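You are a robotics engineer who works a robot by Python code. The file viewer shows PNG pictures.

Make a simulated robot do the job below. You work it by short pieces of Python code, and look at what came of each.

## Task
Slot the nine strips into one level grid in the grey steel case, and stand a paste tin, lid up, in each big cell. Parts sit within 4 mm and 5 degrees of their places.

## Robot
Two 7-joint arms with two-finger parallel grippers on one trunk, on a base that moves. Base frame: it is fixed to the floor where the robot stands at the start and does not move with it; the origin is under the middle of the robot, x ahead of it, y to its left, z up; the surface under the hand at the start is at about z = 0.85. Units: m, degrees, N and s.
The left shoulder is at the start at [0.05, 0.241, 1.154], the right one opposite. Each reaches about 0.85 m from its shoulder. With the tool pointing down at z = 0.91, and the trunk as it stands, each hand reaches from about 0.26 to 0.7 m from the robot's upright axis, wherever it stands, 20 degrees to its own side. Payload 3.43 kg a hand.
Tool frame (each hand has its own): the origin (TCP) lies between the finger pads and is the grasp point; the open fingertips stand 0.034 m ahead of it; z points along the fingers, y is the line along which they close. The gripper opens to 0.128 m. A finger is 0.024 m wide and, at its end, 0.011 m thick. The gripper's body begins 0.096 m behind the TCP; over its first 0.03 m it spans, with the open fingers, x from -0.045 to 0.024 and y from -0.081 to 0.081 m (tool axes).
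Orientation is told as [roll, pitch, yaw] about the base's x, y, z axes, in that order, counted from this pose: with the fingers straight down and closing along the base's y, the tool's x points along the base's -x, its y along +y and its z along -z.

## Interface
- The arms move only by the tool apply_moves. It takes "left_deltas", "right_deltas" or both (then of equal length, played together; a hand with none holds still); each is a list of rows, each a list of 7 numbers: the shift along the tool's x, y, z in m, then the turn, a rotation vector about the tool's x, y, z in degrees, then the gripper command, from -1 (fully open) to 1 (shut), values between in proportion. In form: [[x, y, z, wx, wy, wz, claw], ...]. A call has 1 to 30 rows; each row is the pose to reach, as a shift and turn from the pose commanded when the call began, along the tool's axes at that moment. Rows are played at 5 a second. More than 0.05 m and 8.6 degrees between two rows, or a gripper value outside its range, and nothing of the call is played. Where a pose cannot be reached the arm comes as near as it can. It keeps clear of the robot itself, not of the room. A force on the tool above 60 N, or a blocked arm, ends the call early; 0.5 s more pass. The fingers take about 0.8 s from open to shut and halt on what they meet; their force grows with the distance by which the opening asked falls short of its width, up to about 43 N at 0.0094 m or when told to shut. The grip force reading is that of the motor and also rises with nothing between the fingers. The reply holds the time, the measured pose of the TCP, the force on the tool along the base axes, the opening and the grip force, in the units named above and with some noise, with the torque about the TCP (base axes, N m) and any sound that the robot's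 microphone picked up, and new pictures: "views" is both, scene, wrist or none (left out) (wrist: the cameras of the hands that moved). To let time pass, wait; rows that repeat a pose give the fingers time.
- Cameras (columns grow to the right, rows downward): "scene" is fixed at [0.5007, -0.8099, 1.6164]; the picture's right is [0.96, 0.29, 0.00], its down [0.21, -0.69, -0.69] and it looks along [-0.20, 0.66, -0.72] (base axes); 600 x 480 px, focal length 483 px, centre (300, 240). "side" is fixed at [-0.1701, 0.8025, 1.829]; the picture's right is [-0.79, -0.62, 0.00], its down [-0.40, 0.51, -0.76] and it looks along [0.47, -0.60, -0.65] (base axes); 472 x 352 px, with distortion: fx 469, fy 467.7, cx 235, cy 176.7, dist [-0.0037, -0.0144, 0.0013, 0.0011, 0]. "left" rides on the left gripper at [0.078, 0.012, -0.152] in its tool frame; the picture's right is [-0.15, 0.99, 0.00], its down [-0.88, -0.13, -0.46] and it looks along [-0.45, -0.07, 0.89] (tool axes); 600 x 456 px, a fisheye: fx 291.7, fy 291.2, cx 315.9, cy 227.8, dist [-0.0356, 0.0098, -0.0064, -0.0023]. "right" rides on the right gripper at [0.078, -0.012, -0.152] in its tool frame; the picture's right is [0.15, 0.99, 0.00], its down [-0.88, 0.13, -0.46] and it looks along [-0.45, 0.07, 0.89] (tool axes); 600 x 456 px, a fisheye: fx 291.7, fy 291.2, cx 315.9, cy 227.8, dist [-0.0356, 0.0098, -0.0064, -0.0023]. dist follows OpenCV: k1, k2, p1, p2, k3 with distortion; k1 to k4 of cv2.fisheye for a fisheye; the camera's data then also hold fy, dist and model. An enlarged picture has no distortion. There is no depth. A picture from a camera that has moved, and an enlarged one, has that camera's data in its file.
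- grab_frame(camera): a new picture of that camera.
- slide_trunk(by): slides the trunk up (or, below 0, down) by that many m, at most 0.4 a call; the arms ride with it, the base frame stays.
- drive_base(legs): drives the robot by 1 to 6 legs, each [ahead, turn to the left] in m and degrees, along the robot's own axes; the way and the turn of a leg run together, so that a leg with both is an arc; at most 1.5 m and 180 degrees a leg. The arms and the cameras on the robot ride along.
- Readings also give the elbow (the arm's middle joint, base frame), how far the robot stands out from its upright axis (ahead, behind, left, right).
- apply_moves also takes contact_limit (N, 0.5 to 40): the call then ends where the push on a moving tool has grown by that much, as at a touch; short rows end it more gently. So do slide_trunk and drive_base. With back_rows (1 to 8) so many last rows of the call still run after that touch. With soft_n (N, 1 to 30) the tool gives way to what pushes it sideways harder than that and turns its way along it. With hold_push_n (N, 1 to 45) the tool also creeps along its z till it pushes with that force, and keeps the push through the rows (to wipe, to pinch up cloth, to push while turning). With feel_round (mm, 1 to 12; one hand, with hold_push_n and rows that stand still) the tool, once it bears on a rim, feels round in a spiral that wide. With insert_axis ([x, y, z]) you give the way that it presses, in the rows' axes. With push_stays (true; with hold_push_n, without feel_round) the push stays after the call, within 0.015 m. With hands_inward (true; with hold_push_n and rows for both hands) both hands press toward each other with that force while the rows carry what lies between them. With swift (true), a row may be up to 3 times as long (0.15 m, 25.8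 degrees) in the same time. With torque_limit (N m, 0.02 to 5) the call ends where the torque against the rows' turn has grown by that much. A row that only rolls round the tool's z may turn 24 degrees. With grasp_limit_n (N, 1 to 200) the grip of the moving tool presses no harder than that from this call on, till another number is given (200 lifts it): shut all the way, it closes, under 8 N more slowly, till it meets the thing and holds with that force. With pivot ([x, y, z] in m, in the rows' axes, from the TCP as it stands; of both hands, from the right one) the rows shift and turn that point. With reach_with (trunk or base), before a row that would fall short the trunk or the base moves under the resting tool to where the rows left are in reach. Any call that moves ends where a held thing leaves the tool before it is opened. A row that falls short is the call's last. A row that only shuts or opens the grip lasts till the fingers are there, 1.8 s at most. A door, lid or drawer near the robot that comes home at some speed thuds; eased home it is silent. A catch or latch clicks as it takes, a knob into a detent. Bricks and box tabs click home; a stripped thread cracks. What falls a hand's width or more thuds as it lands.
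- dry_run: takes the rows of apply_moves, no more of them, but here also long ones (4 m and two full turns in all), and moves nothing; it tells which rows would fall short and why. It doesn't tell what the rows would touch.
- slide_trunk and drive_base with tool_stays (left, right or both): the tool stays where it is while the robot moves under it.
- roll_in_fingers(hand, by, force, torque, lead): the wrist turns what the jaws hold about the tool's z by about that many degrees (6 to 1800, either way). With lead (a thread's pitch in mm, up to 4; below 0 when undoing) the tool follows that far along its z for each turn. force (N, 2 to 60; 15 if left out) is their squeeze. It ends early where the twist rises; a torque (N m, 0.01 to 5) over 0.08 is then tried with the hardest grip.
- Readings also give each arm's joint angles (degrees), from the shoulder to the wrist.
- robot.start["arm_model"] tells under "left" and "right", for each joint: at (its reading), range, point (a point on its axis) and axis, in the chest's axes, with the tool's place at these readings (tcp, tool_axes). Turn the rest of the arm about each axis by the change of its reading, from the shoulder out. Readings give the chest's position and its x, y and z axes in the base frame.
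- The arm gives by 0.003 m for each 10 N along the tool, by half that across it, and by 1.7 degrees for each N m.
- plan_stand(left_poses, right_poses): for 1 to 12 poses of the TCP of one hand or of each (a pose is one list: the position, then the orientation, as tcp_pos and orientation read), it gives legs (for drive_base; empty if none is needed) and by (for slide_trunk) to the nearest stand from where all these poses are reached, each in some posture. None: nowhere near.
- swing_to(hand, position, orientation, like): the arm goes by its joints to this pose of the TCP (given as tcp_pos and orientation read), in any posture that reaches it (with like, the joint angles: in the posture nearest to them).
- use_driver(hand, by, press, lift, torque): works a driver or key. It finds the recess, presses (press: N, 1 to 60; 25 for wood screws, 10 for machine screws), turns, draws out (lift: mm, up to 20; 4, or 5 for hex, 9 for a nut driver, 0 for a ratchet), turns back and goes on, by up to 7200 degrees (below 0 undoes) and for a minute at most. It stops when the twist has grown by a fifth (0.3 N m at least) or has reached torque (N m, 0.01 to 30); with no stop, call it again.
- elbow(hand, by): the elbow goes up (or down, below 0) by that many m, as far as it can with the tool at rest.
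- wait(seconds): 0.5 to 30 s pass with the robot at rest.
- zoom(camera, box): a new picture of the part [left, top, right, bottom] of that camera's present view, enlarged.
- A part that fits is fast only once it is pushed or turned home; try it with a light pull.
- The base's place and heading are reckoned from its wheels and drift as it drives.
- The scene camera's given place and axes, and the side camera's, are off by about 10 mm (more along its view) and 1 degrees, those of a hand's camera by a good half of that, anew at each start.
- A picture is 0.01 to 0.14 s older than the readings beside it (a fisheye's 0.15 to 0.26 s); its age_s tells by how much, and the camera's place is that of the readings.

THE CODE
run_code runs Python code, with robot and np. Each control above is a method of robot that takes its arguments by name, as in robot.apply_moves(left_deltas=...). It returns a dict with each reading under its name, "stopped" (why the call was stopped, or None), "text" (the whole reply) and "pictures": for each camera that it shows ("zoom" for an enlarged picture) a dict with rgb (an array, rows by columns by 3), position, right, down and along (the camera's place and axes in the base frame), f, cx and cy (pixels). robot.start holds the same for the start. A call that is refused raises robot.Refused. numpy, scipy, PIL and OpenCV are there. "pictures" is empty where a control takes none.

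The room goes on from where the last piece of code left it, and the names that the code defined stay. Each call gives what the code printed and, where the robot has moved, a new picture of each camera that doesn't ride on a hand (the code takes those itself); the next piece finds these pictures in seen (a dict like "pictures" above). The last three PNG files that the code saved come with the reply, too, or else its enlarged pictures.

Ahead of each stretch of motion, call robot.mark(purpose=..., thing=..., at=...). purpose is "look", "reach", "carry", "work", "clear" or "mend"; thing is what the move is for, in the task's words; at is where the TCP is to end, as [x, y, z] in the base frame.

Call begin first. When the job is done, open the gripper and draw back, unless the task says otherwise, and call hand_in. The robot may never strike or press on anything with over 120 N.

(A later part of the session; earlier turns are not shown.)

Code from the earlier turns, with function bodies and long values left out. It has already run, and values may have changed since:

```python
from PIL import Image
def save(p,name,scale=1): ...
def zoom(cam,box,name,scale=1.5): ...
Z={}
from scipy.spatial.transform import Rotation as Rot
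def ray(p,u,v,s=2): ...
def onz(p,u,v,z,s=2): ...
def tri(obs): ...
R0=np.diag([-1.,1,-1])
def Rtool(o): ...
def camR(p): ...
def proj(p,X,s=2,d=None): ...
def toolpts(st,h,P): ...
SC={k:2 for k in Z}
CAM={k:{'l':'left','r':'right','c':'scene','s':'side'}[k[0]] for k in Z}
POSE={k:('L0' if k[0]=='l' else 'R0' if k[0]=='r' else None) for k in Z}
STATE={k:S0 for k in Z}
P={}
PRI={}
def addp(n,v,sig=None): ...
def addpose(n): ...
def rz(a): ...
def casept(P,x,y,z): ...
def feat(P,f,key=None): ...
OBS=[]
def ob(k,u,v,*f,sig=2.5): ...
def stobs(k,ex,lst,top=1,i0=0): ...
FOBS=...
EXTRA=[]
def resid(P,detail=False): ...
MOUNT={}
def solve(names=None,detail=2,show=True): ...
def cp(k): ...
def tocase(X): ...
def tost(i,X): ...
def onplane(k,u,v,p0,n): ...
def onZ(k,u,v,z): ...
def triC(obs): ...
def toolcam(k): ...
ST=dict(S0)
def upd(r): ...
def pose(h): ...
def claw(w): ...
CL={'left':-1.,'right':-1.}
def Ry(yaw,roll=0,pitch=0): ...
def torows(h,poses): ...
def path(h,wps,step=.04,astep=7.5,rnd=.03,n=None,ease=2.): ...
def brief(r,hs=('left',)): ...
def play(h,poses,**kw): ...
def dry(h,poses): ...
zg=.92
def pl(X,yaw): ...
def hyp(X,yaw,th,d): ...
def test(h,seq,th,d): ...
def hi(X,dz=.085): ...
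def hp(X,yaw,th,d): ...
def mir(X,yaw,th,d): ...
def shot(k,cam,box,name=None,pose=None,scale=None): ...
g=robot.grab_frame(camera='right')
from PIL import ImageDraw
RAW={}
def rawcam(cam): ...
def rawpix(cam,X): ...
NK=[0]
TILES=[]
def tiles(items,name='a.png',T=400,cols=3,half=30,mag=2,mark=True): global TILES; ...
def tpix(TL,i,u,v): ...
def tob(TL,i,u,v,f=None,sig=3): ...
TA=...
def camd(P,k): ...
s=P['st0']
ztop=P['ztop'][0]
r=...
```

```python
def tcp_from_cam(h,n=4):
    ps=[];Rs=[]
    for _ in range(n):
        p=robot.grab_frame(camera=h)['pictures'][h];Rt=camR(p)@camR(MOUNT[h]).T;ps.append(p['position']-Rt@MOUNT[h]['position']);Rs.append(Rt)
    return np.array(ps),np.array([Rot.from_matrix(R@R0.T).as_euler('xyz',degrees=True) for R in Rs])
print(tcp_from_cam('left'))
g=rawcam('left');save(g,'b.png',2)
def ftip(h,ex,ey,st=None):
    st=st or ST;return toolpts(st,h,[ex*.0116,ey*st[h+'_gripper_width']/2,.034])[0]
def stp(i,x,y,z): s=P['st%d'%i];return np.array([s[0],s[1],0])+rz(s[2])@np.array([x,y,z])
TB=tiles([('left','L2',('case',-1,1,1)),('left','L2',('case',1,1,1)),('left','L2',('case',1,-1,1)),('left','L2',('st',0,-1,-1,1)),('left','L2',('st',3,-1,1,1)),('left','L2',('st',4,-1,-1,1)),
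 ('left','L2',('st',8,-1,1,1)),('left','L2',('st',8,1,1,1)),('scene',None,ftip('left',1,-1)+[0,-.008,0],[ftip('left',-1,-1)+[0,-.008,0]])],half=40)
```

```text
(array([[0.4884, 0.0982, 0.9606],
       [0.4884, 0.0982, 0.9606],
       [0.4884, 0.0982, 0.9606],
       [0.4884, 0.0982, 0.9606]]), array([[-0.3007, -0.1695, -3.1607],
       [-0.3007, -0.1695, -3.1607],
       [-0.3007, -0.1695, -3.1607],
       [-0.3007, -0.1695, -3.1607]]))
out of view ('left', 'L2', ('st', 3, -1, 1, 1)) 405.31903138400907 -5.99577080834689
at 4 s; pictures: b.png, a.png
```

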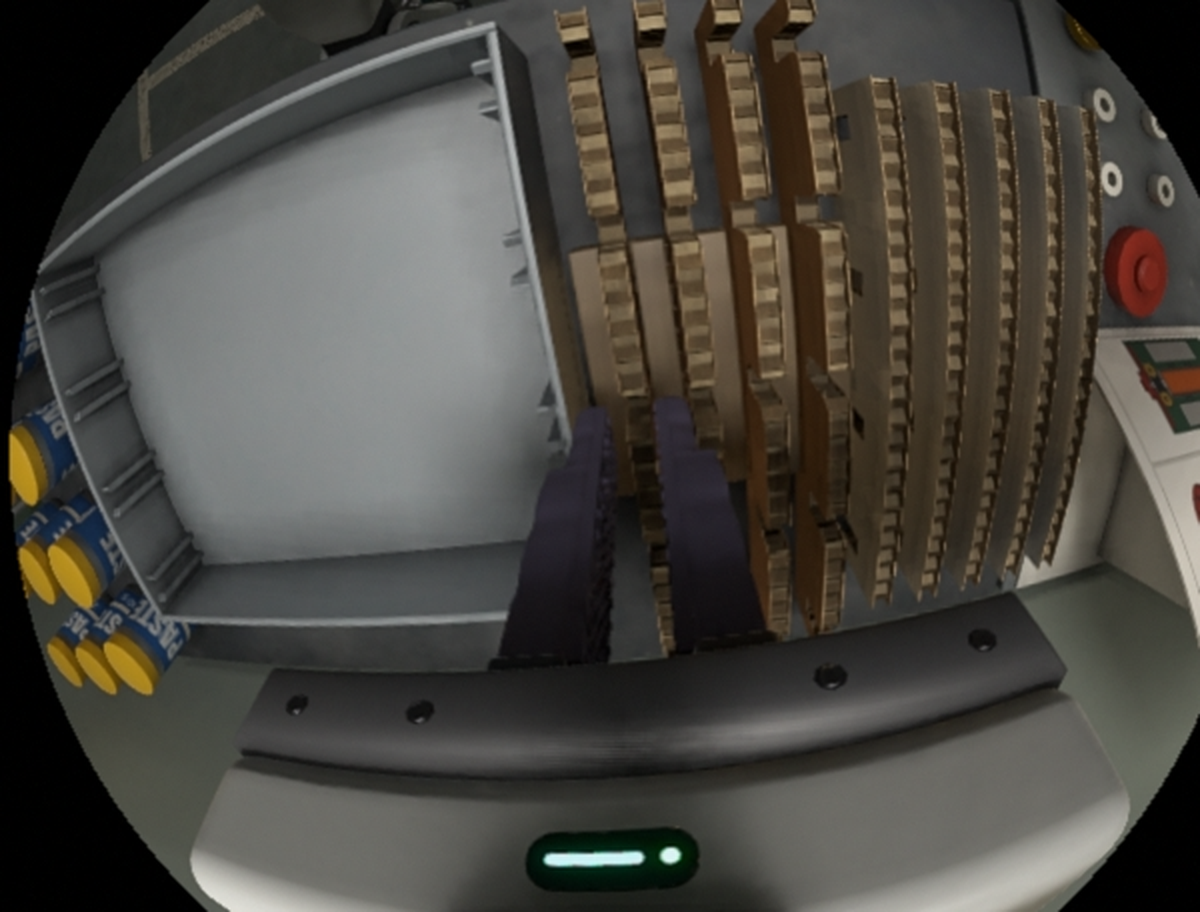

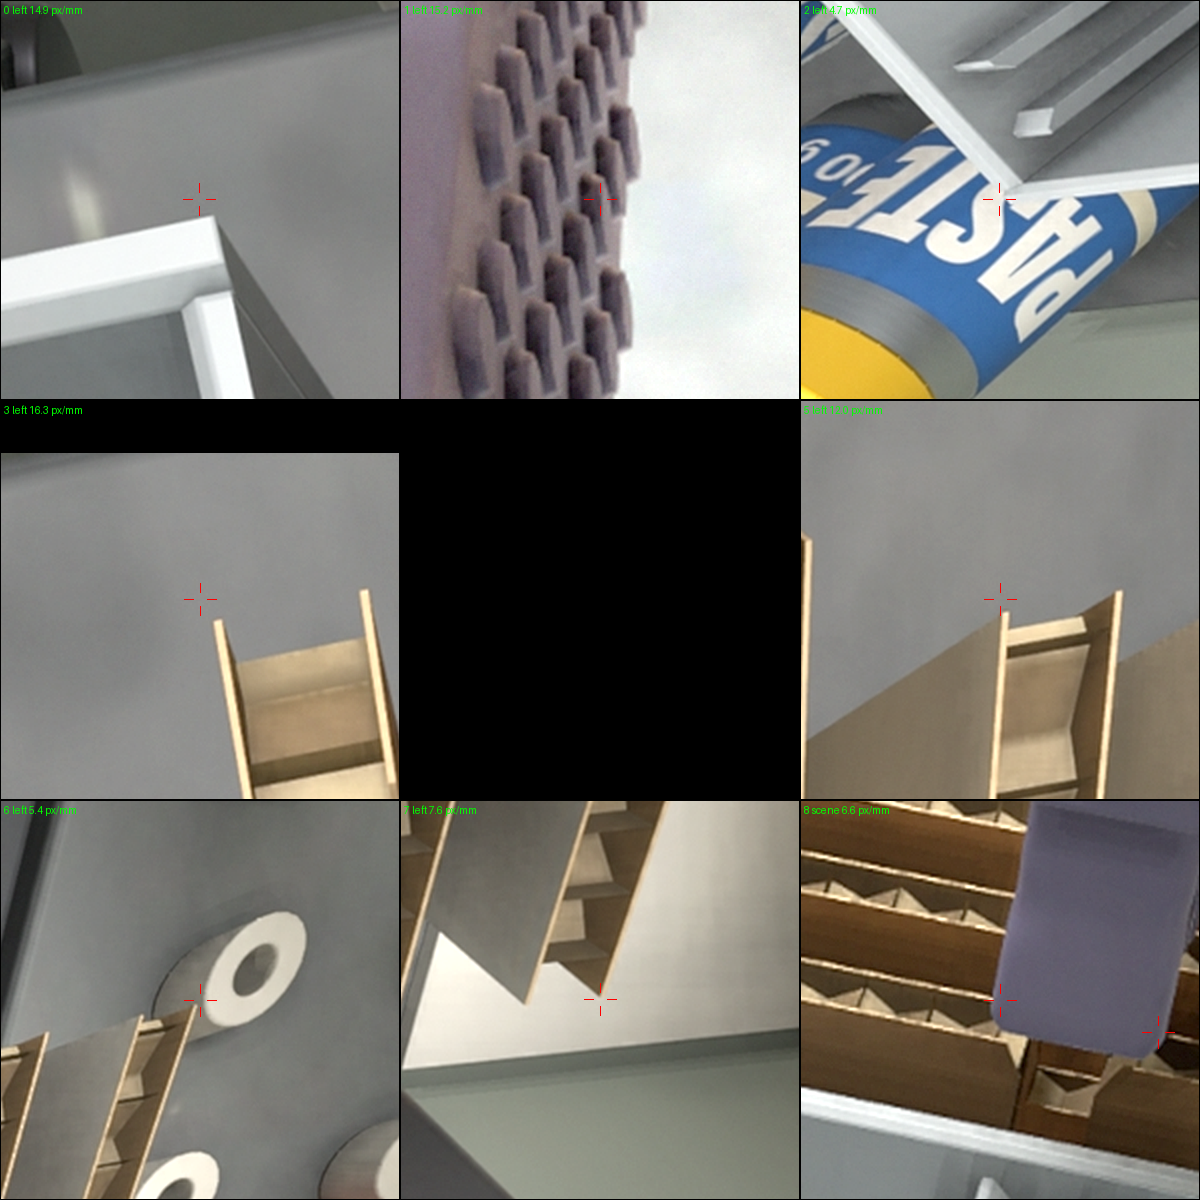

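```python
tob(TB,0,214,215);tob(TB,2,1004,197);tob(TB,3,213,621);tob(TB,3,368,589,('st',0,-1,1,1));tob(TB,5,1001,612);tob(TB,5,1123,590,('st',4,-1,1,1))
tob(TB,6,197,1004);tob(TB,6,139,1016,('st',8,-1,-1,1));tob(TB,6,49,1032,('st',7,-1,1,1));tob(TB,7,601,997);tob(TB,7,525,1004,('st',8,1,-1,1))
solve()
k=TB[8][0]
for u,v in [(990,1027),(1160,1062)]:
    print(onplane(*tpix(TB,8,u,v),ftip('left',1,-1)+[0,-.008,0],np.array([0,1,0])))
print(ftip('left',1,-1)+[0,-.008,0],ftip('left',-1,-1)+[0,-.008,0])
shot('l6','left',[270,170,370,270],'a.png',pose='L2')
```

```text
rms 0.40399217199813936
finger lfR [-1.1 -0.4]
finger lfR [1.5 3.4]
finger lfL [-1.6 -1.6]
finger lfL [-1.6 -2.1]
finger rfL [0.1 2.3]
finger rfL [ 1.9 -2.7]
finger rfR [0.1 1.6]
finger rfR [-0.2  0.8]
cam_left [-0.0015 -0.0044 -0.0034  0.0094 -0.002   0.0026] +- [0.0004 0.0005 0.0008 0.0016 0.0016 0.0016]
cam_right [ 0.0035  0.0046 -0.0011  0.0064  0.001   0.0097] +- [0.0007 0.0007 0.0009 0.0027 0.0025 0.0018]
cam_scene [-0.0127  0.0183  0.0235  0.0029 -0.0081  0.0053] +- [0.0022 0.0019 0.0019 0.0015 0.0019 0.0016]
cam_side [-0.0032 -0.003  -0.0057 -0.0054  0.0091 -0.0039] +- [0.003  0.0023 0.0024 0.0017 0.0023 0.0016]
case [ 0.4473 -0.0854 -0.0582] +- [0.0005 0.0004 0.0018]
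CW [0.2506] +- [0.0004]
CL [0.3188] +- [0.0005]
zrim [0.911] +- [0.001]
ztab [0.8476] +- [0.0015]
LL [0.309] +- [0.0005]
LS [0.2407] +- [0.0005]
T [0.0101] +- [0.0001]
ztop [0.9111] +- [0.001]
zbot [0.8509] +- [0.0011]
st0 [ 0.4881  0.0982 -0.0579] +- [0.0005 0.0004 0.0022]
st1 [ 0.4896  0.1247 -0.0578] +- [0.0006 0.0004 0.0023]
st2 [ 0.4911  0.1513 -0.0574] +- [0.0006 0.0005 0.0023]
st3 [ 0.4926  0.1779 -0.0572] +- [0.0006 0.0005 0.0023]
st4 [ 0.4941  0.2045 -0.0579] +- [0.0006 0.0005 0.0025]
st5 [ 0.4956  0.2311 -0.0574] +- [0.0007 0.0006 0.0027]
st6 [ 0.4971  0.2577 -0.0574] +- [0.0007 0.0006 0.0028]
st7 [ 0.4987  0.2842 -0.0576] +- [0.0007 0.0006 0.0028]
st8 [ 0.5002  0.3107 -0.0581] +- [0.0008 0.0006 0.0025]
fw [0.0116] +- [0.0002]
ftip [0.034] +- [0.0005]
base0 [-0.0011 -0.0014 -0.0027] +- [0.0005 0.0008 0.0014]
[0.4765 0.083  0.921 ]
[0.5016 0.083  0.92  ]
[0.4765 0.083  0.9271] [0.4996 0.0817 0.9272]
at 4 s; pictures: a.png
```

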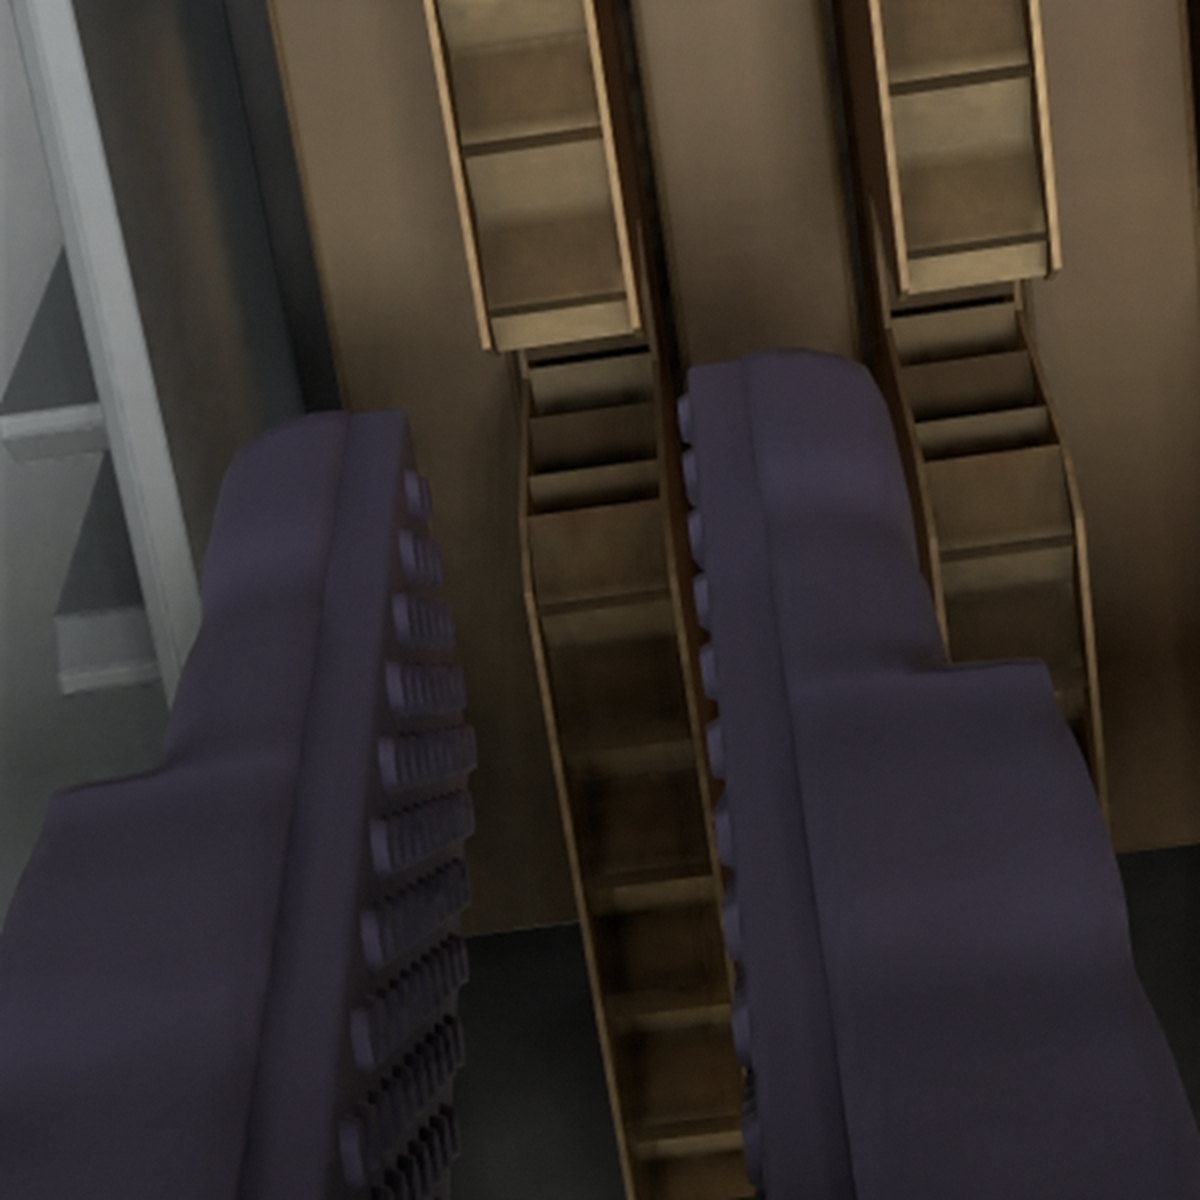

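```python
for u,v in [(405,412),(688,367)]:
    o,d=ray(toolcam('l6'),u,v,2);print(o+d*(.0116-o[0])/d[0])
print(Z['l6']['age_s'])
Xf=toolpts(ST,'left',[[.0116,-.0158,.034],[-.0116,-.0158,.034],[.0116,.0158,.034],[-.0116,.0158,.034],[.0116,-.0085,.034],[.0116,.0085,.034]])
Xr=toolpts(ST,'right',[[.0116,-.072,.034],[-.0116,-.072,.034],[.0116,.0645,.034],[-.0116,.0645,.034]])
TC=tiles([('scene',None,Xf[0],[Xf[1],('st',0,0,-1,1)]),('side',None,Xf[2],[Xf[3],Xf[0]]),('right','R1',Xf[0],[Xf[1],Xf[2],Xf[4],Xf[5]]),('scene',None,Xr[0],[Xr[1]]),('scene',None,Xr[2],[Xr[3]]),('left','L2',('st',3,1,1,1))],T=500,half=45)
```

```text
[ 0.0116 -0.0084  0.0331]
[0.0116 0.0084 0.0339]
0.2
at 4 s; pictures: a.png
```

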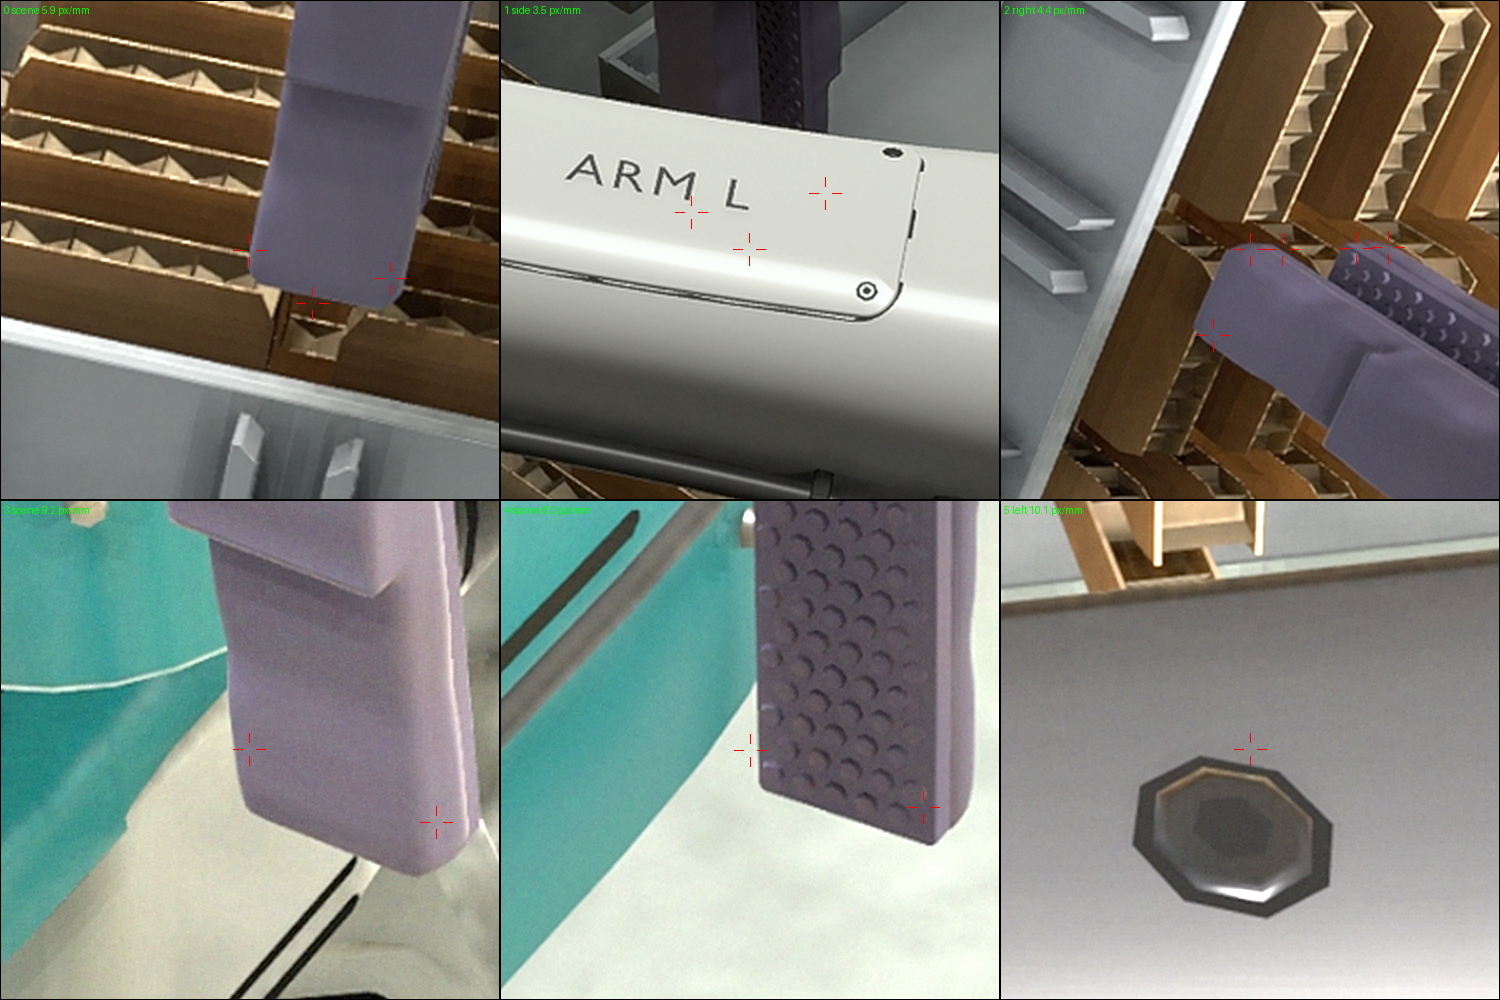

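```python
r=upd(robot.wait(seconds=.5));brief(r,('left','right'))
print(tcp_from_cam('left',1))
Xf=toolpts(ST,'left',[[.0116,-.0158,.034],[-.0116,-.0158,.034],[.0116,.0158,.034],[-.0116,.0158,.034],[.0116,-.0085,.034],[.0116,.0085,.034]])
TD=tiles([('left','L3',('case',-1,1,1)),('left','L3',('case',1,-1,1)),('left','L3',('st',0,-1,-1,1)),('left','L3',('st',4,-1,-1,1)),
 ('left','L3',('st',8,-1,1,1)),('left','L3',('st',8,1,1,1)),('left','L3',('st',3,1,1,1)),('right','R1',Xf[5],[Xf[4],Xf[2]]),('scene',None,Xf[0],[Xf[1]])],half=40)
```

```text
left t 4.4 [0.4883, 0.0982, 0.9612] [-0.3, -0.3, -3.2] F [0.2, 0.2, -0.8] M [-0.01, 0.03, 0.0] w 0.0156 g 0.0 J [102.6, 49.0, -96.7, 117.2, 98.4, -88.5, 76.4]
right t 4.4 [0.2957, -0.2945, 1.1533] [-0.1, -0.1, -11.9] F [-1.3, 0.0, 0.7] M [0.05, 0.0, -0.01] w 0.1281 g 0.2 J [-7.7, 133.0, 43.8, 120.9, -38.2, 90.0, -128.7]
(array([[0.4883, 0.0981, 0.9608]]), array([[-0.3108, -0.1847, -3.1731]]))
at 4 s; pictures: scene, side, a.png
```

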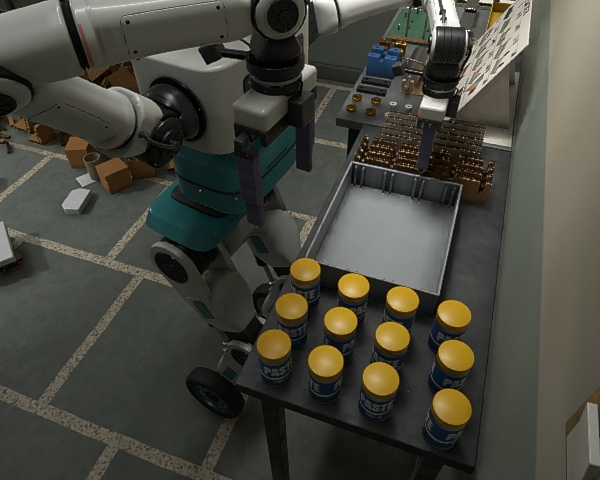

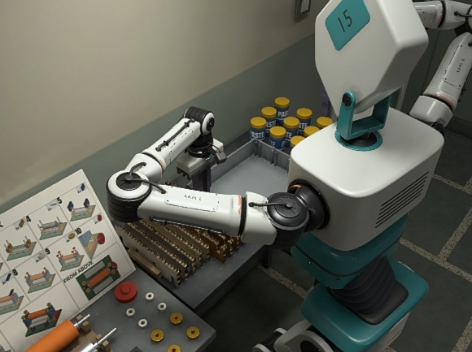

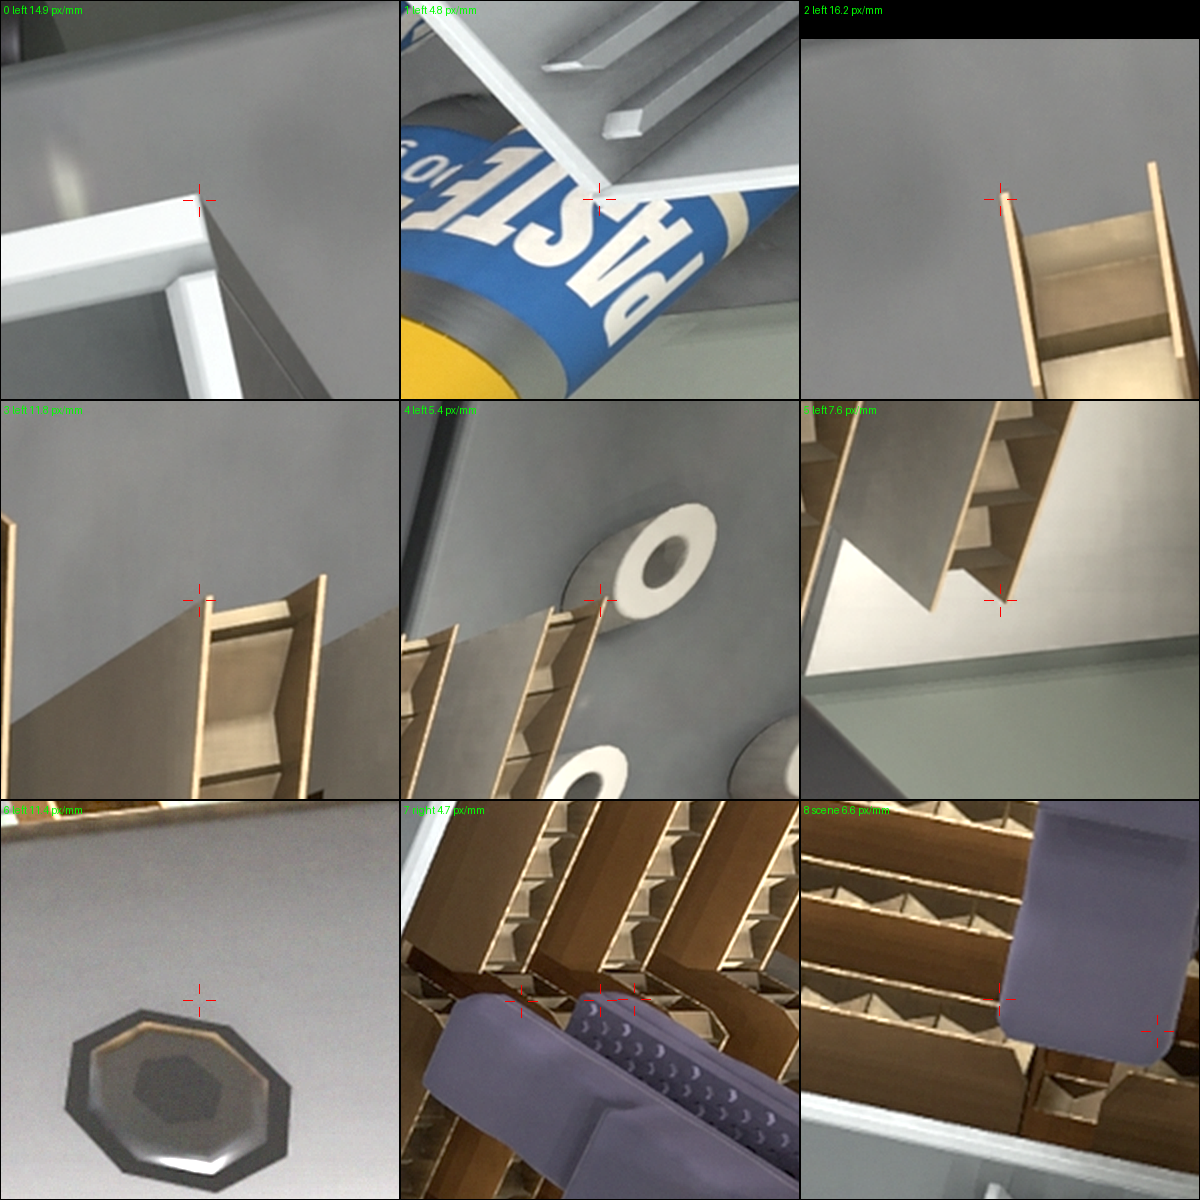

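```python
for h in ('left','right'):
    p=rawcam(h);Rt=Rtool(ST[h+'_orientation']);print(h,Rt.T@(p['position']-np.array(ST[h+'_tcp_pos'])),(Rt.T@camR(p)).T.ravel(),MOUNT[h])
PRI['pose_L2']=(np.zeros(6),np.array([.002]*3+[np.radians(.2)]*3));PRI['pose_L1']=(np.zeros(6),np.array([.0006]*3+[np.radians(.1)]*3))
tob(TD,0,199,193);tob(TD,1,594,198);tob(TD,2,999,194);tob(TD,2,1156,162,('st',0,-1,1,1));tob(TD,3,205,597);tob(TD,3,327,574,('st',4,-1,1,1))
tob(TD,4,608,596);tob(TD,4,550,607,('st',8,-1,-1,1));tob(TD,4,459,624,('st',7,-1,1,1));tob(TD,5,1006,603);tob(TD,5,930,611,('st',8,1,-1,1))
tob(TC,5,1263,554);OBS[-1]=OBS[-1]
tob(TC,5,1153,565,('st',3,1,-1,1))
addp('fgap',.0006,.0002);PRI['ftip']=(np.array([.034]),np.array([.002]))
def fpt(h,st,ex,ey,th=0): 
    st=dict(st);return ('fn',lambda P:toolpts(st,h,[ex*P['fw'][0],ey*(st[h+'_gripper_width']/2+P['fgap'][0]+th),P['ftip'][0]])[0])
tob(TC,4,759,789,fpt('right',ST,1,1),sig=4);tob(TC,4,934,847,fpt('right',ST,-1,1),sig=4)
tob(TD,7,583,993,fpt('left',ST,1,1),sig=4)
tob(TD,8,996,1034,fpt('left',ST,1,-1,.0072),sig=6);tob(TD,8,1163,1067,fpt('left',ST,-1,-1,.0072),sig=6)
FOBS+=[('l6',405,410,1,-1),('l6',688,366,1,1)]
def resid(P,detail=False):
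    r=[]
    for k,u,v,f,sig in OBS:
        e=(proj(Z[k],feat(P,f),SC[k],camd(P,k))[0]-[u,v]); r+=list(e/sig)
        if detail and np.abs(e).max()>detail*sig: print(k,CAM[k],f[:5],(u,v),e.round(1))
    for k,u,v,ex,ey in FOBS:
        h=CAM[k];st=STATE[k]
        X=np.array([ex*P['fw'][0],ey*(st[h+'_gripper_width']/2+P['fgap'][0]),P['ftip'][0]])
        e=proj(dict(Z[k],**MOUNT[h]),X,SC[k],P['cam_'+h])[0]-[u,v]; r+=list(e/8)
        if detail and np.abs(e).max()>6: print('finger',k,e.round(1))
    for n,(m,s) in PRI.items(): r+=list((P[n]-m)/s)
    for g in EXTRA: r+=list(np.atleast_1d(g(P)))
    return np.array(r)
solve(detail=1.5)
for n in P:
    if n.startswith('pose'): print(n,P[n])
```

```text
left [ 0.0783  0.0117 -0.1519] [-0.1457  0.9893 -0.0004 -0.8811 -0.1299 -0.4548 -0.45   -0.0659  0.8906] {'position': array([ 0.0786,  0.0118, -0.1522]), 'right': array([-0.1461,  0.9892, -0.001 ]), 'down': array([-0.8801, -0.1304, -0.4565]), 'along': array([-0.4517, -0.066 ,  0.8897])}
right [ 0.0777 -0.0122 -0.1516] [ 0.1448  0.9894  0.0001 -0.8808  0.1289 -0.4557 -0.451   0.066   0.8901] {'position': array([ 0.078 , -0.0125, -0.1519]), 'right': array([0.1482, 0.989 , 0.0012]), 'down': array([-0.8795,  0.1323, -0.4572]), 'along': array([-0.4523,  0.0667,  0.8894])}
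rms 4.142357449852843
l2 left ('case', -1, -1, 1) (233, 441) [-4.8  0.3]
t12 left ('case', 1, -1, 1) (780, 505) [9.8 0.8]
t16 left ('st', 8, 1, 1, 1) (477, 537) [-0.8 -7.1]
t16 left ('st', 8, 1, -1, 1) (401, 544) [-4.1 -5.4]
t23 left ('st', 3, 1, 1, 1) (540, 335) [ -7.2 181.7]
t23 left ('st', 3, 1, -1, 1) (430, 346) [  1.1 181.2]
cam_left [-0.0015 -0.0049 -0.0061  0.0082 -0.0024  0.0023] +- [0.0004 0.0009 0.0017 0.0017 0.0015 0.0015]
cam_right [ 0.0031  0.0042 -0.0032  0.0049  0.0034  0.0107] +- [0.0007 0.001  0.0018 0.0025 0.0022 0.0017]
cam_scene [-0.0139  0.0135  0.024   0.0017 -0.0076  0.0053] +- [0.0012 0.0016 0.0022 0.0011 0.0013 0.0013]
cam_side [-0.0021 -0.0065 -0.0065 -0.0068  0.0088 -0.0042] +- [0.0028 0.0026 0.0025 0.0016 0.0021 0.0015]
case [ 0.4459 -0.0846 -0.058 ] +- [0.0004 0.0003 0.0016]
CW [0.2499] +- [0.0004]
CL [0.3182] +- [0.0004]
zrim [0.9146] +- [0.0019]
ztab [0.8514] +- [0.0021]
LL [0.3082] +- [0.0005]
LS [0.2402] +- [0.0004]
T [0.0101] +- [0.0001]
ztop [0.9145] +- [0.0019]
zbot [0.8544] +- [0.0019]
st0 [ 0.4866  0.0986 -0.0569] +- [0.0004 0.0004 0.0019]
st1 [ 0.488   0.1251 -0.057 ] +- [0.0004 0.0004 0.002 ]
st2 [ 0.4895  0.1517 -0.0566] +- [0.0005 0.0004 0.0021]
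st3 [ 0.4909  0.1783 -0.0556] +- [0.0005 0.0005 0.002 ]
st4 [ 0.4926  0.2047 -0.0569] +- [0.0005 0.0005 0.0022]
st5 [ 0.4941  0.2312 -0.0565] +- [0.0005 0.0005 0.0025]
st6 [ 0.4956  0.2578 -0.0563] +- [0.0006 0.0006 0.0026]
st7 [ 0.4972  0.2842 -0.0565] +- [0.0006 0.0006 0.0026]
st8 [ 0.4988  0.3107 -0.0567] +- [0.0006 0.0006 0.0023]
fw [0.0118] +- [0.0002]
ftip [0.035] +- [0.0018]
base0 [-0.0011 -0.001  -0.0025] +- [0.0005 0.0008 0.0014]
fgap [0.0009] +- [0.0002]
pose_L0 [ 0.0001 -0.      0.0001  0.0005 -0.0002 -0.0004]
pose_R0 [-0.0001 -0.      0.      0.0002 -0.0007  0.0001]
pose_L1 [-0.      0.0002 -0.0005 -0.0006  0.0011  0.0003]
pose_R1 [ 0.0002  0.0001 -0.     -0.0001  0.001   0.    ]
pose_L2 [-0.0004  0.0002 -0.0014 -0.0023  0.0004  0.0019]
pose_L3 [-0.0001  0.0001 -0.     -0.0003 -0.0001 -0.    ]
at 4 s; pictures: none, as the robot has not moved
```

```python
OBS[:]=[o for o in OBS if o[0]!='t23']
for h,sg in(('left',1),('right',-1)):
    a=np.radians(8.37)*sg;b=np.radians(27.1)
    MOUNT[h]=dict(position=rz(a)@np.array([.0789,0,-.1519]),right=rz(a)@np.array([0,1,0.]),down=rz(a)@np.array([-np.cos(b),0,-np.sin(b)]),along=rz(a)@np.array([-np.sin(b),0,np.cos(b)]))
EXTRA.append(lambda P:(P['ztop'][0]-P['zrim'][0])/.0005)
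PRI['ftip']=(np.array([.034]),np.array([.001]))
solve(detail=2)
s=P['st0'];ztop=P['ztop'][0];zg=ztop+.034-.030
Rg=Ry(np.degrees(s[2]))
robot.mark(purpose='reach',thing='first long strip',at=[float(s[0]),float(s[1]),float(zg)])
p0,_=pose('left')
r=play('left',path('left',[([s[0],s[1],ztop+.034+.004],Rg,None),([s[0],s[1],zg],None,None)],step=.02,rnd=.005),contact_limit=8)
```

```text
rms 0.4374197568561953
finger lfL [ 1.7 -6.1]
cam_left [-0.0011 -0.0046 -0.007   0.0087 -0.0022  0.001 ] +- [0.0004 0.0006 0.001  0.0017 0.0015 0.0016]
cam_right [ 0.0018  0.0049 -0.0039  0.0056  0.0051  0.0097] +- [0.0007 0.0008 0.0012 0.0025 0.0022 0.0017]
cam_scene [-0.0128  0.0132  0.0221  0.0016 -0.009   0.0049] +- [0.0013 0.0011 0.002  0.0011 0.0013 0.0013]
cam_side [-0.0006 -0.005  -0.0073 -0.0054  0.0077 -0.0047] +- [0.0028 0.0023 0.0023 0.0016 0.0021 0.0015]
case [ 0.4458 -0.0847 -0.0569] +- [0.0004 0.0003 0.0016]
CW [0.2502] +- [0.0004]
CL [0.3187] +- [0.0004]
zrim [0.9151] +- [0.0011]
ztab [0.8519] +- [0.0015]
LL [0.3086] +- [0.0005]
LS [0.2403] +- [0.0004]
T [0.0101] +- [0.0001]
ztop [0.9151] +- [0.0011]
zbot [0.855] +- [0.0012]
st0 [ 0.4864  0.0988 -0.0565] +- [0.0004 0.0004 0.002 ]
st1 [ 0.4878  0.1253 -0.0566] +- [0.0004 0.0004 0.0021]
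st2 [ 0.4893  0.1519 -0.0561] +- [0.0005 0.0005 0.0021]
st3 [ 0.4908  0.1784 -0.0559] +- [0.0005 0.0005 0.0021]
st4 [ 0.4922  0.205  -0.0566] +- [0.0005 0.0005 0.0022]
st5 [ 0.4937  0.2315 -0.056 ] +- [0.0005 0.0005 0.0025]
st6 [ 0.4952  0.258  -0.0558] +- [0.0006 0.0006 0.0027]
st7 [ 0.4967  0.2845 -0.056 ] +- [0.0006 0.0006 0.0026]
st8 [ 0.4982  0.311  -0.0561] +- [0.0006 0.0006 0.0023]
fw [0.0118] +- [0.0002]
ftip [0.0343] +- [0.001]
base0 [-0.0013 -0.0009 -0.003 ] +- [0.0005 0.0008 0.0014]
fgap [0.0008] +- [0.0002]
left t 6.6 [0.4847, 0.0977, 0.9192] [0.2, -0.2, -3.2] F [0.7, 0.0, 0.3] M [0.0, 0.01, -0.04] w 0.0156 g 0.1 J [98.9, 48.6, -100.5, 118.2, 93.3, -84.0, 77.6]
  > left joints allow a turn about the tool's z of: [250.0, -90.0]
at 7 s; pictures: scene, side
```

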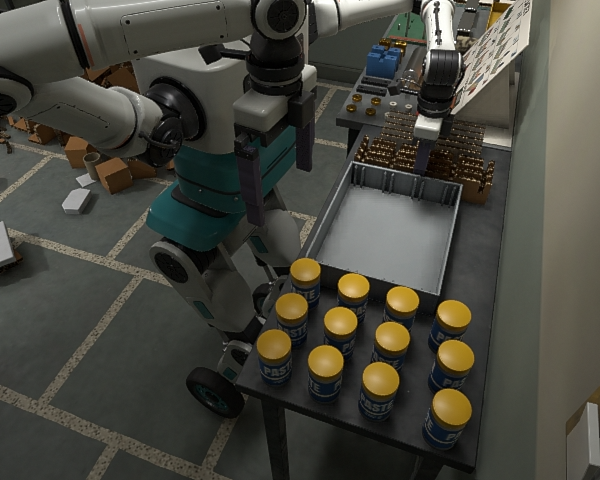

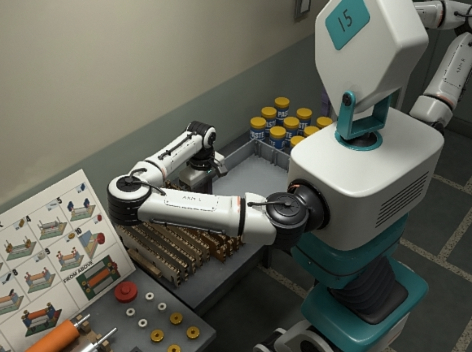

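```python
CMD={'left':(np.array([.4853,.0981,.9195]),Rtool([.3,.3,-3.3])),'right':pose('right')}
def meas(h): return np.array(ST[h+'_tcp_pos'],float),Rtool(ST[h+'_orientation'])
def pose(h): return CMD[h]
def play(h,poses,quiet=False,**kw):
    r=robot.apply_moves(**{h+'_deltas':torows(h,poses)},views=kw.pop('views','none'),**kw);upd(r);CL[h]=poses[-1][2]
    CMD[h]=meas(h) if r.get('stopped') else (np.array(poses[-1][0]),poses[-1][1])
    if not quiet or r.get('stopped'):
        brief(r,(h,));p,R=meas(h)
        print('   err mm',((p-poses[-1][0])*1000).round(1),'deg',Rot.from_matrix(R@poses[-1][1].T).as_rotvec(degrees=True).round(2))
    return r
g=np.array([s[0],s[1],zg])
r=play('left',[(g,Rg,claw(.0155)),(g,Rg,1.),(g,Rg,1.),(g,Rg,1.)],grasp_limit_n=30)
print(r['text'])
```

```text
left t 7.9 [0.4864, 0.0978, 0.9189] [-0.2, -0.2, -3.4] F [0.4, 0.7, 0.9] M [0.02, 0.04, -0.02] w 0.0089 g 28.3 J [98.8, 49.1, -100.4, 118.3, 93.2, -83.8, 77.3]
  > left joints allow a turn about the tool's z of: [250.0, -90.0]
   err mm [ 0.  -1.  -0.2] deg [-0.21 -0.19 -0.16]
time: 7.9
left_tcp_pos: [0.4864, 0.0978, 0.9189]
left_orientation: [-0.2, -0.2, -3.4]
left_force: [0.4, 0.7, 0.9]
left_mean force: [-0.01, 0.21, -0.15]
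left_wrist_torque: [0.02, 0.04, -0.02]
left_gripper_width: 0.0089
left_grip_force: 28.3
left_joint angles: [98.8, 49.1, -100.4, 118.3, 93.2, -83.8, 77.3]
left_elbow: [0.4164, 0.3921, 1.1848]
right_tcp_pos: [0.2957, -0.2946, 1.1533]
right_orientation: [-0.1, -0.1, -11.9]
right_force: [0.2, -0.2, -0.4]
right_mean force: [-0.38, -0.39, -0.15]
right_wrist_torque: [0.01, 0.01, 0.01]
right_gripper_width: 0.1281
right_grip_force: 0.0
right_joint angles: [-7.8, 133.0, 43.8, 120.9, -38.2, 89.9, -128.7]
right_elbow: [0.0559, -0.4747, 1.3729]
left joints allow a turn about the tool's z of: [250.0, -90.0]
trunk travel left (down, up): [-0.325, 0.076]
robot x, y, heading: [0.0541, -0.0046, -12.2]
stands out: [0.441, 0.28, 0.526, 0.53]
chest position: [0.0604, -0.0057, 1.1574]
chest axes: [[0.9779, -0.2089, -0.0001], [0.2089, 0.9779, 0.0001], [0.0, -0.0001, 1.0]]
at 8 s; pictures: scene, side
```

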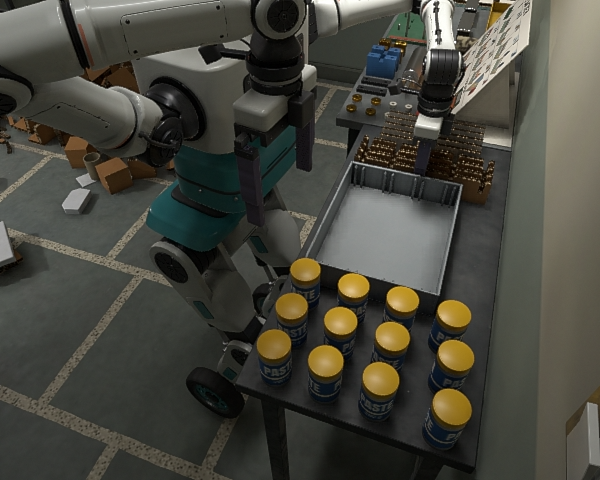

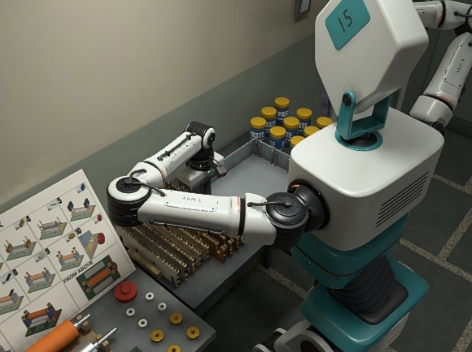

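```python
H=.060
HELD={}
def set_held(i,h='left'):
    p,R=meas(h);s=P['st%d'%i];c=np.array([s[0],s[1],P['zbot'][0]]);Rs=rz(s[2])@R0
    t=R.T@(c-p);rv=Rot.from_matrix(R.T@Rs).as_rotvec();t[1]=0;rv[0]=0;rv[2]=0
    HELD.update(i=i,t=t,R=Rot.from_rotvec(rv).as_matrix());print('held',t,np.degrees(rv))
def tool_for(bottom,yaw):
    R=Ry(yaw)@HELD['R'].T;return np.array(bottom)-R@HELD['t'],R
def heldpt(x,y,z,h='left'):
    p,R=meas(h);return p+R@(HELD['t']+HELD['R']@np.array([x,y,-z]))
set_held(0)
cyaw=np.degrees(P['case'][2]);zrim=P['zrim'][0];zbot=P['zbot'][0];PITCH=.068
pf,Rf=tool_for(casept(P,1.5*PITCH,0,zbot),cyaw-90)
robot.mark(purpose='carry',thing='first long strip',at=[float(v) for v in pf])
p,R=pose('left')
poses=path('left',[(p+[0,0,.085],None,None),(pf+[0,0,.085],Rf,None),(pf+[0,0,.066],None,None)],rnd=.015,step=.035)
print(len(poses));dry('left',poses)
r=play('left',poses+[poses[-1]])
```

```text
held [0.0003 0.     0.0639] [0.     0.1997 0.    ]
17
every row is in reach
left t 11.7 [0.5472, -0.0898, 0.9864] [0.3, -0.4, -93.2] F [0.7, -0.4, 0.5] M [0.0, 0.01, 0.0] w 0.0092 g 27.0 J [99.6, 12.1, -90.9, 78.0, 98.8, -92.7, -15.1]
  > left joints allow a turn about the tool's z of: [150.0, -190.0]
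   err mm [-0.4  0.8  1.5] deg [-0.22 -0.29  0.06]
at 12 s; pictures: scene, side
```

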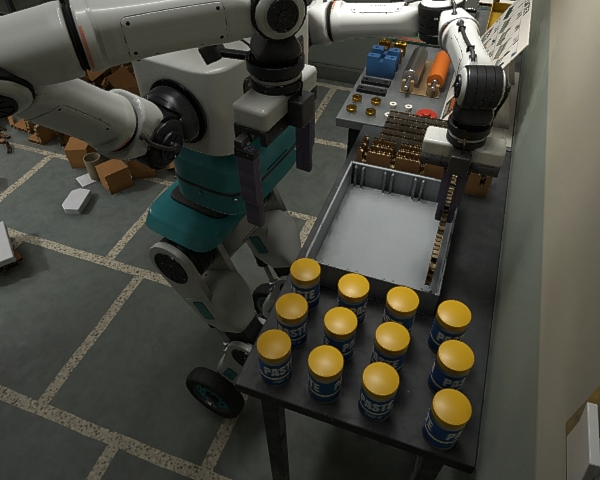

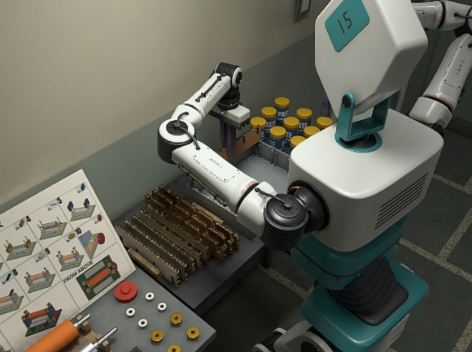

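```python
LL=P['LL'][0];LS=P['LS'][0]
def hb(ex,ey,z=0,L=None): return heldpt(ex*(L or LL)/2,ey*.005,z)
g=rawcam('left');save(g,'b.png',2)
TE=tiles([('right','R1',hb(-1,-1),[hb(-1,1),('case',1,-1,1)]),('right','R1',hb(-1,-1,H),[hb(-1,1,H)]),('right','R1',hb(1,-1),[('case',1,1,1),hb(1,-1,H)]),
 ('scene',None,hb(-1,-1),[hb(-1,1),('case',1,-1,1)]),('scene',None,hb(-1,-1,H),[hb(-1,1,H)]),('side',None,hb(-1,-1),[hb(-1,-1,H),('case',1,-1,1)]),
 ('left','L4',('case',1,1,1),[hb(1,1),hb(1,-1)]),('left','L4',('case',-1,1,1)),('left','L4',('case',-1,-1,1))],half=35)
```

```text
at 12 s; pictures: b.png, a.png
```

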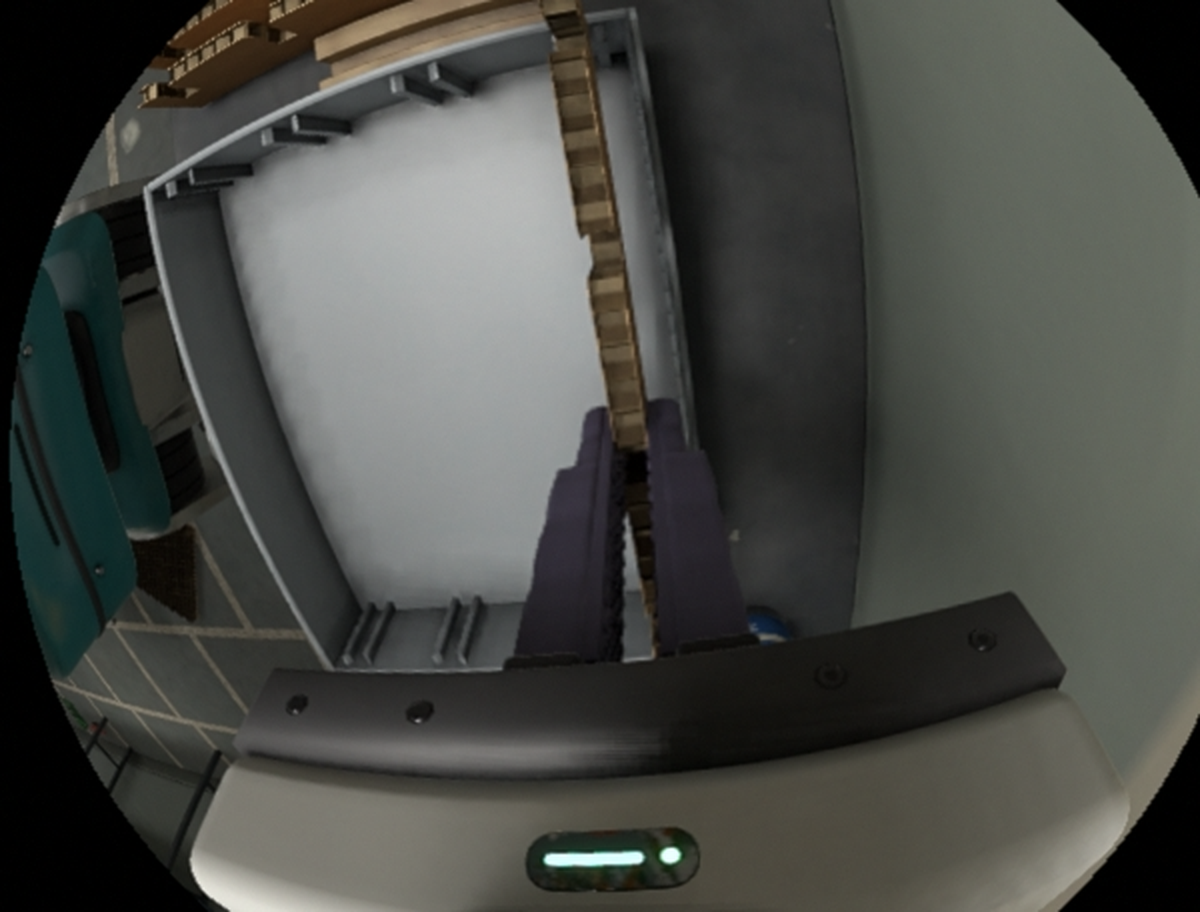

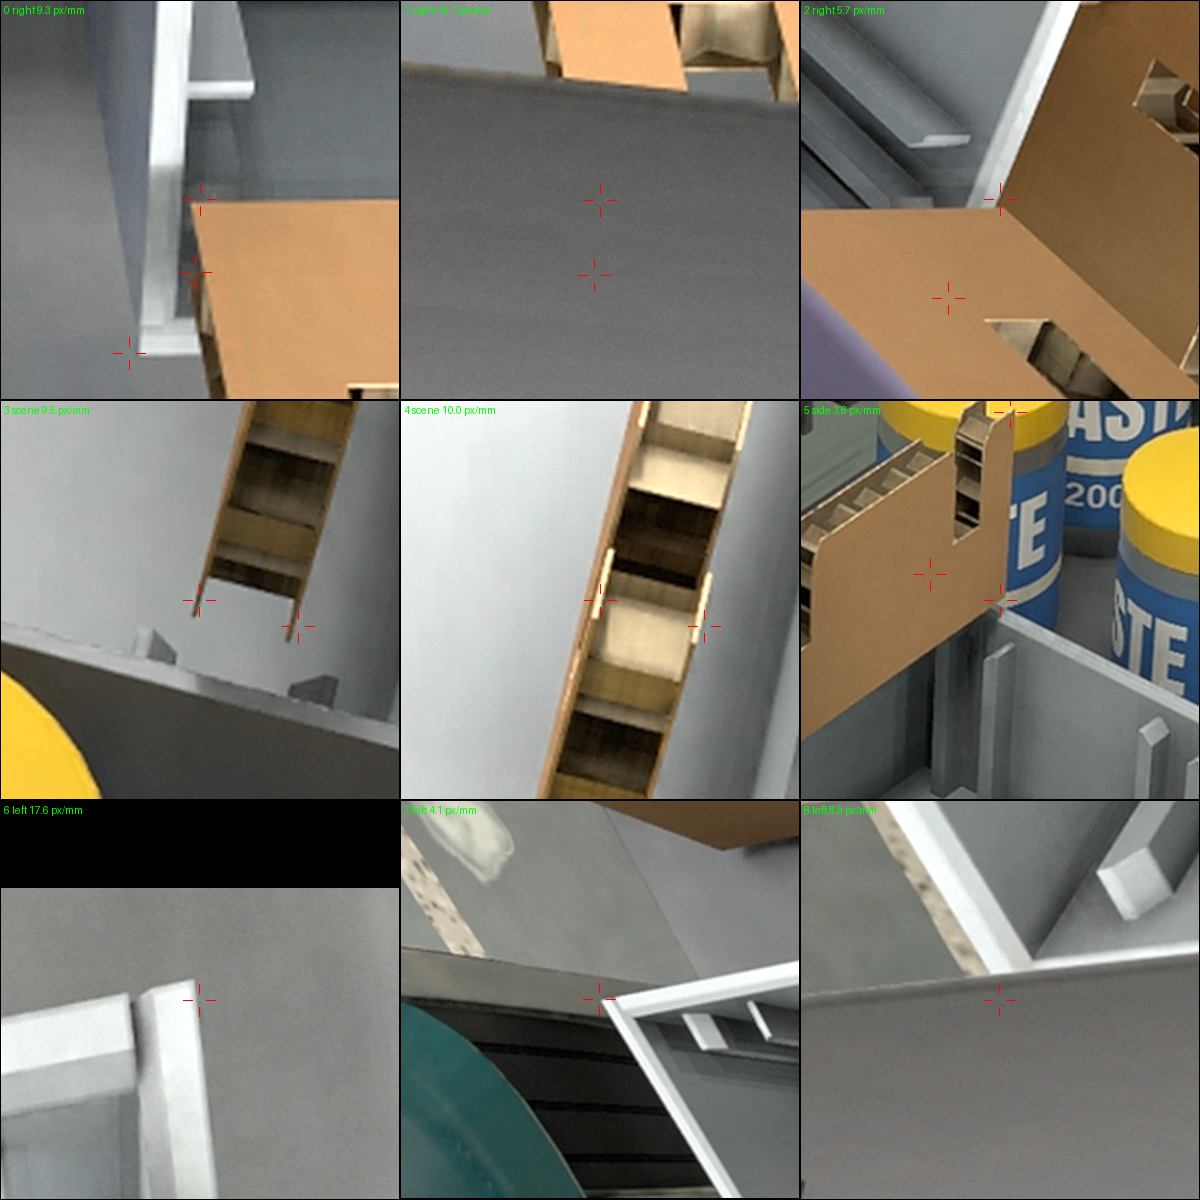

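```python
def repose(TL,idx,name):
    if 'pose_'+name not in P: addpose(name)
    for i in idx: POSE[TL[i][0]]=name
repose(TE,[0,1,2],'R2');PRI['pose_R2']=(np.zeros(6),np.array([.0005]*3+[np.radians(.15)]*3))
def newheld(name,h='left'):
    p,R=meas(h);c=p+R@HELD['t'];Rh=R@HELD['R'];addp(name,np.zeros(6),[.002]*3+[np.radians(.5)]*3)
    def f(x,y,z): return ('fn',lambda P:c+P[name][:3]+Rot.from_rotvec(P[name][3:]).as_matrix()@Rh@np.array([x,y,-z]))
    return f
hf=newheld('h0');a=LL/2
tob(TE,0,191,203,hf(-a,-.005,0));tob(TE,0,139,354,('case',1,-1,1));tob(TE,2,999,207,hf(a,-.005,0))
tob(TE,3,191,617,hf(-a,-.005,0));tob(TE,3,291,642,hf(-a,.005,0));tob(TE,4,591,617,hf(-a,-.005,H));tob(TE,4,699,645,hf(-a,.005,H))
tob(TE,5,1005,594,hf(-a,-.005,0));tob(TE,5,1015,408,hf(-a,-.005,H))
tob(TE,6,194,979,sig=5);tob(TE,7,602,999)
solve(detail=2,show=False)
for n in ('case','zrim','cam_left','cam_right','h0','pose_R2','pose_L4','CL','LL'): print(n,P[n])
for ex in(-1,1): print('fit',tocase(feat(P,hf(ex*a,0,0))),'kin',tocase(hb(ex,0)))
```

```text
rms 0.44136148949266857
case [ 0.4458 -0.0845 -0.0569]
zrim [0.9147]
cam_left [-0.0008 -0.0047 -0.0067  0.0086 -0.0032  0.0013]
cam_right [ 0.0018  0.005  -0.0038  0.0061  0.005   0.0098]
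h0 [-0.0001 -0.0021  0.0001  0.002   0.0007 -0.0018]
pose_R2 [-0.     -0.      0.      0.0002 -0.0004 -0.0003]
pose_L4 [ 0.      0.0002  0.0001 -0.0006 -0.0005  0.0003]
CL [0.319]
LL [0.3086]
fit [ 0.1018 -0.156   0.9229] kin [ 0.102  -0.154   0.9231]
fit [0.102  0.1525 0.9224] kin [0.1017 0.1546 0.922 ]
at 12 s; pictures: none, as the robot has not moved
```

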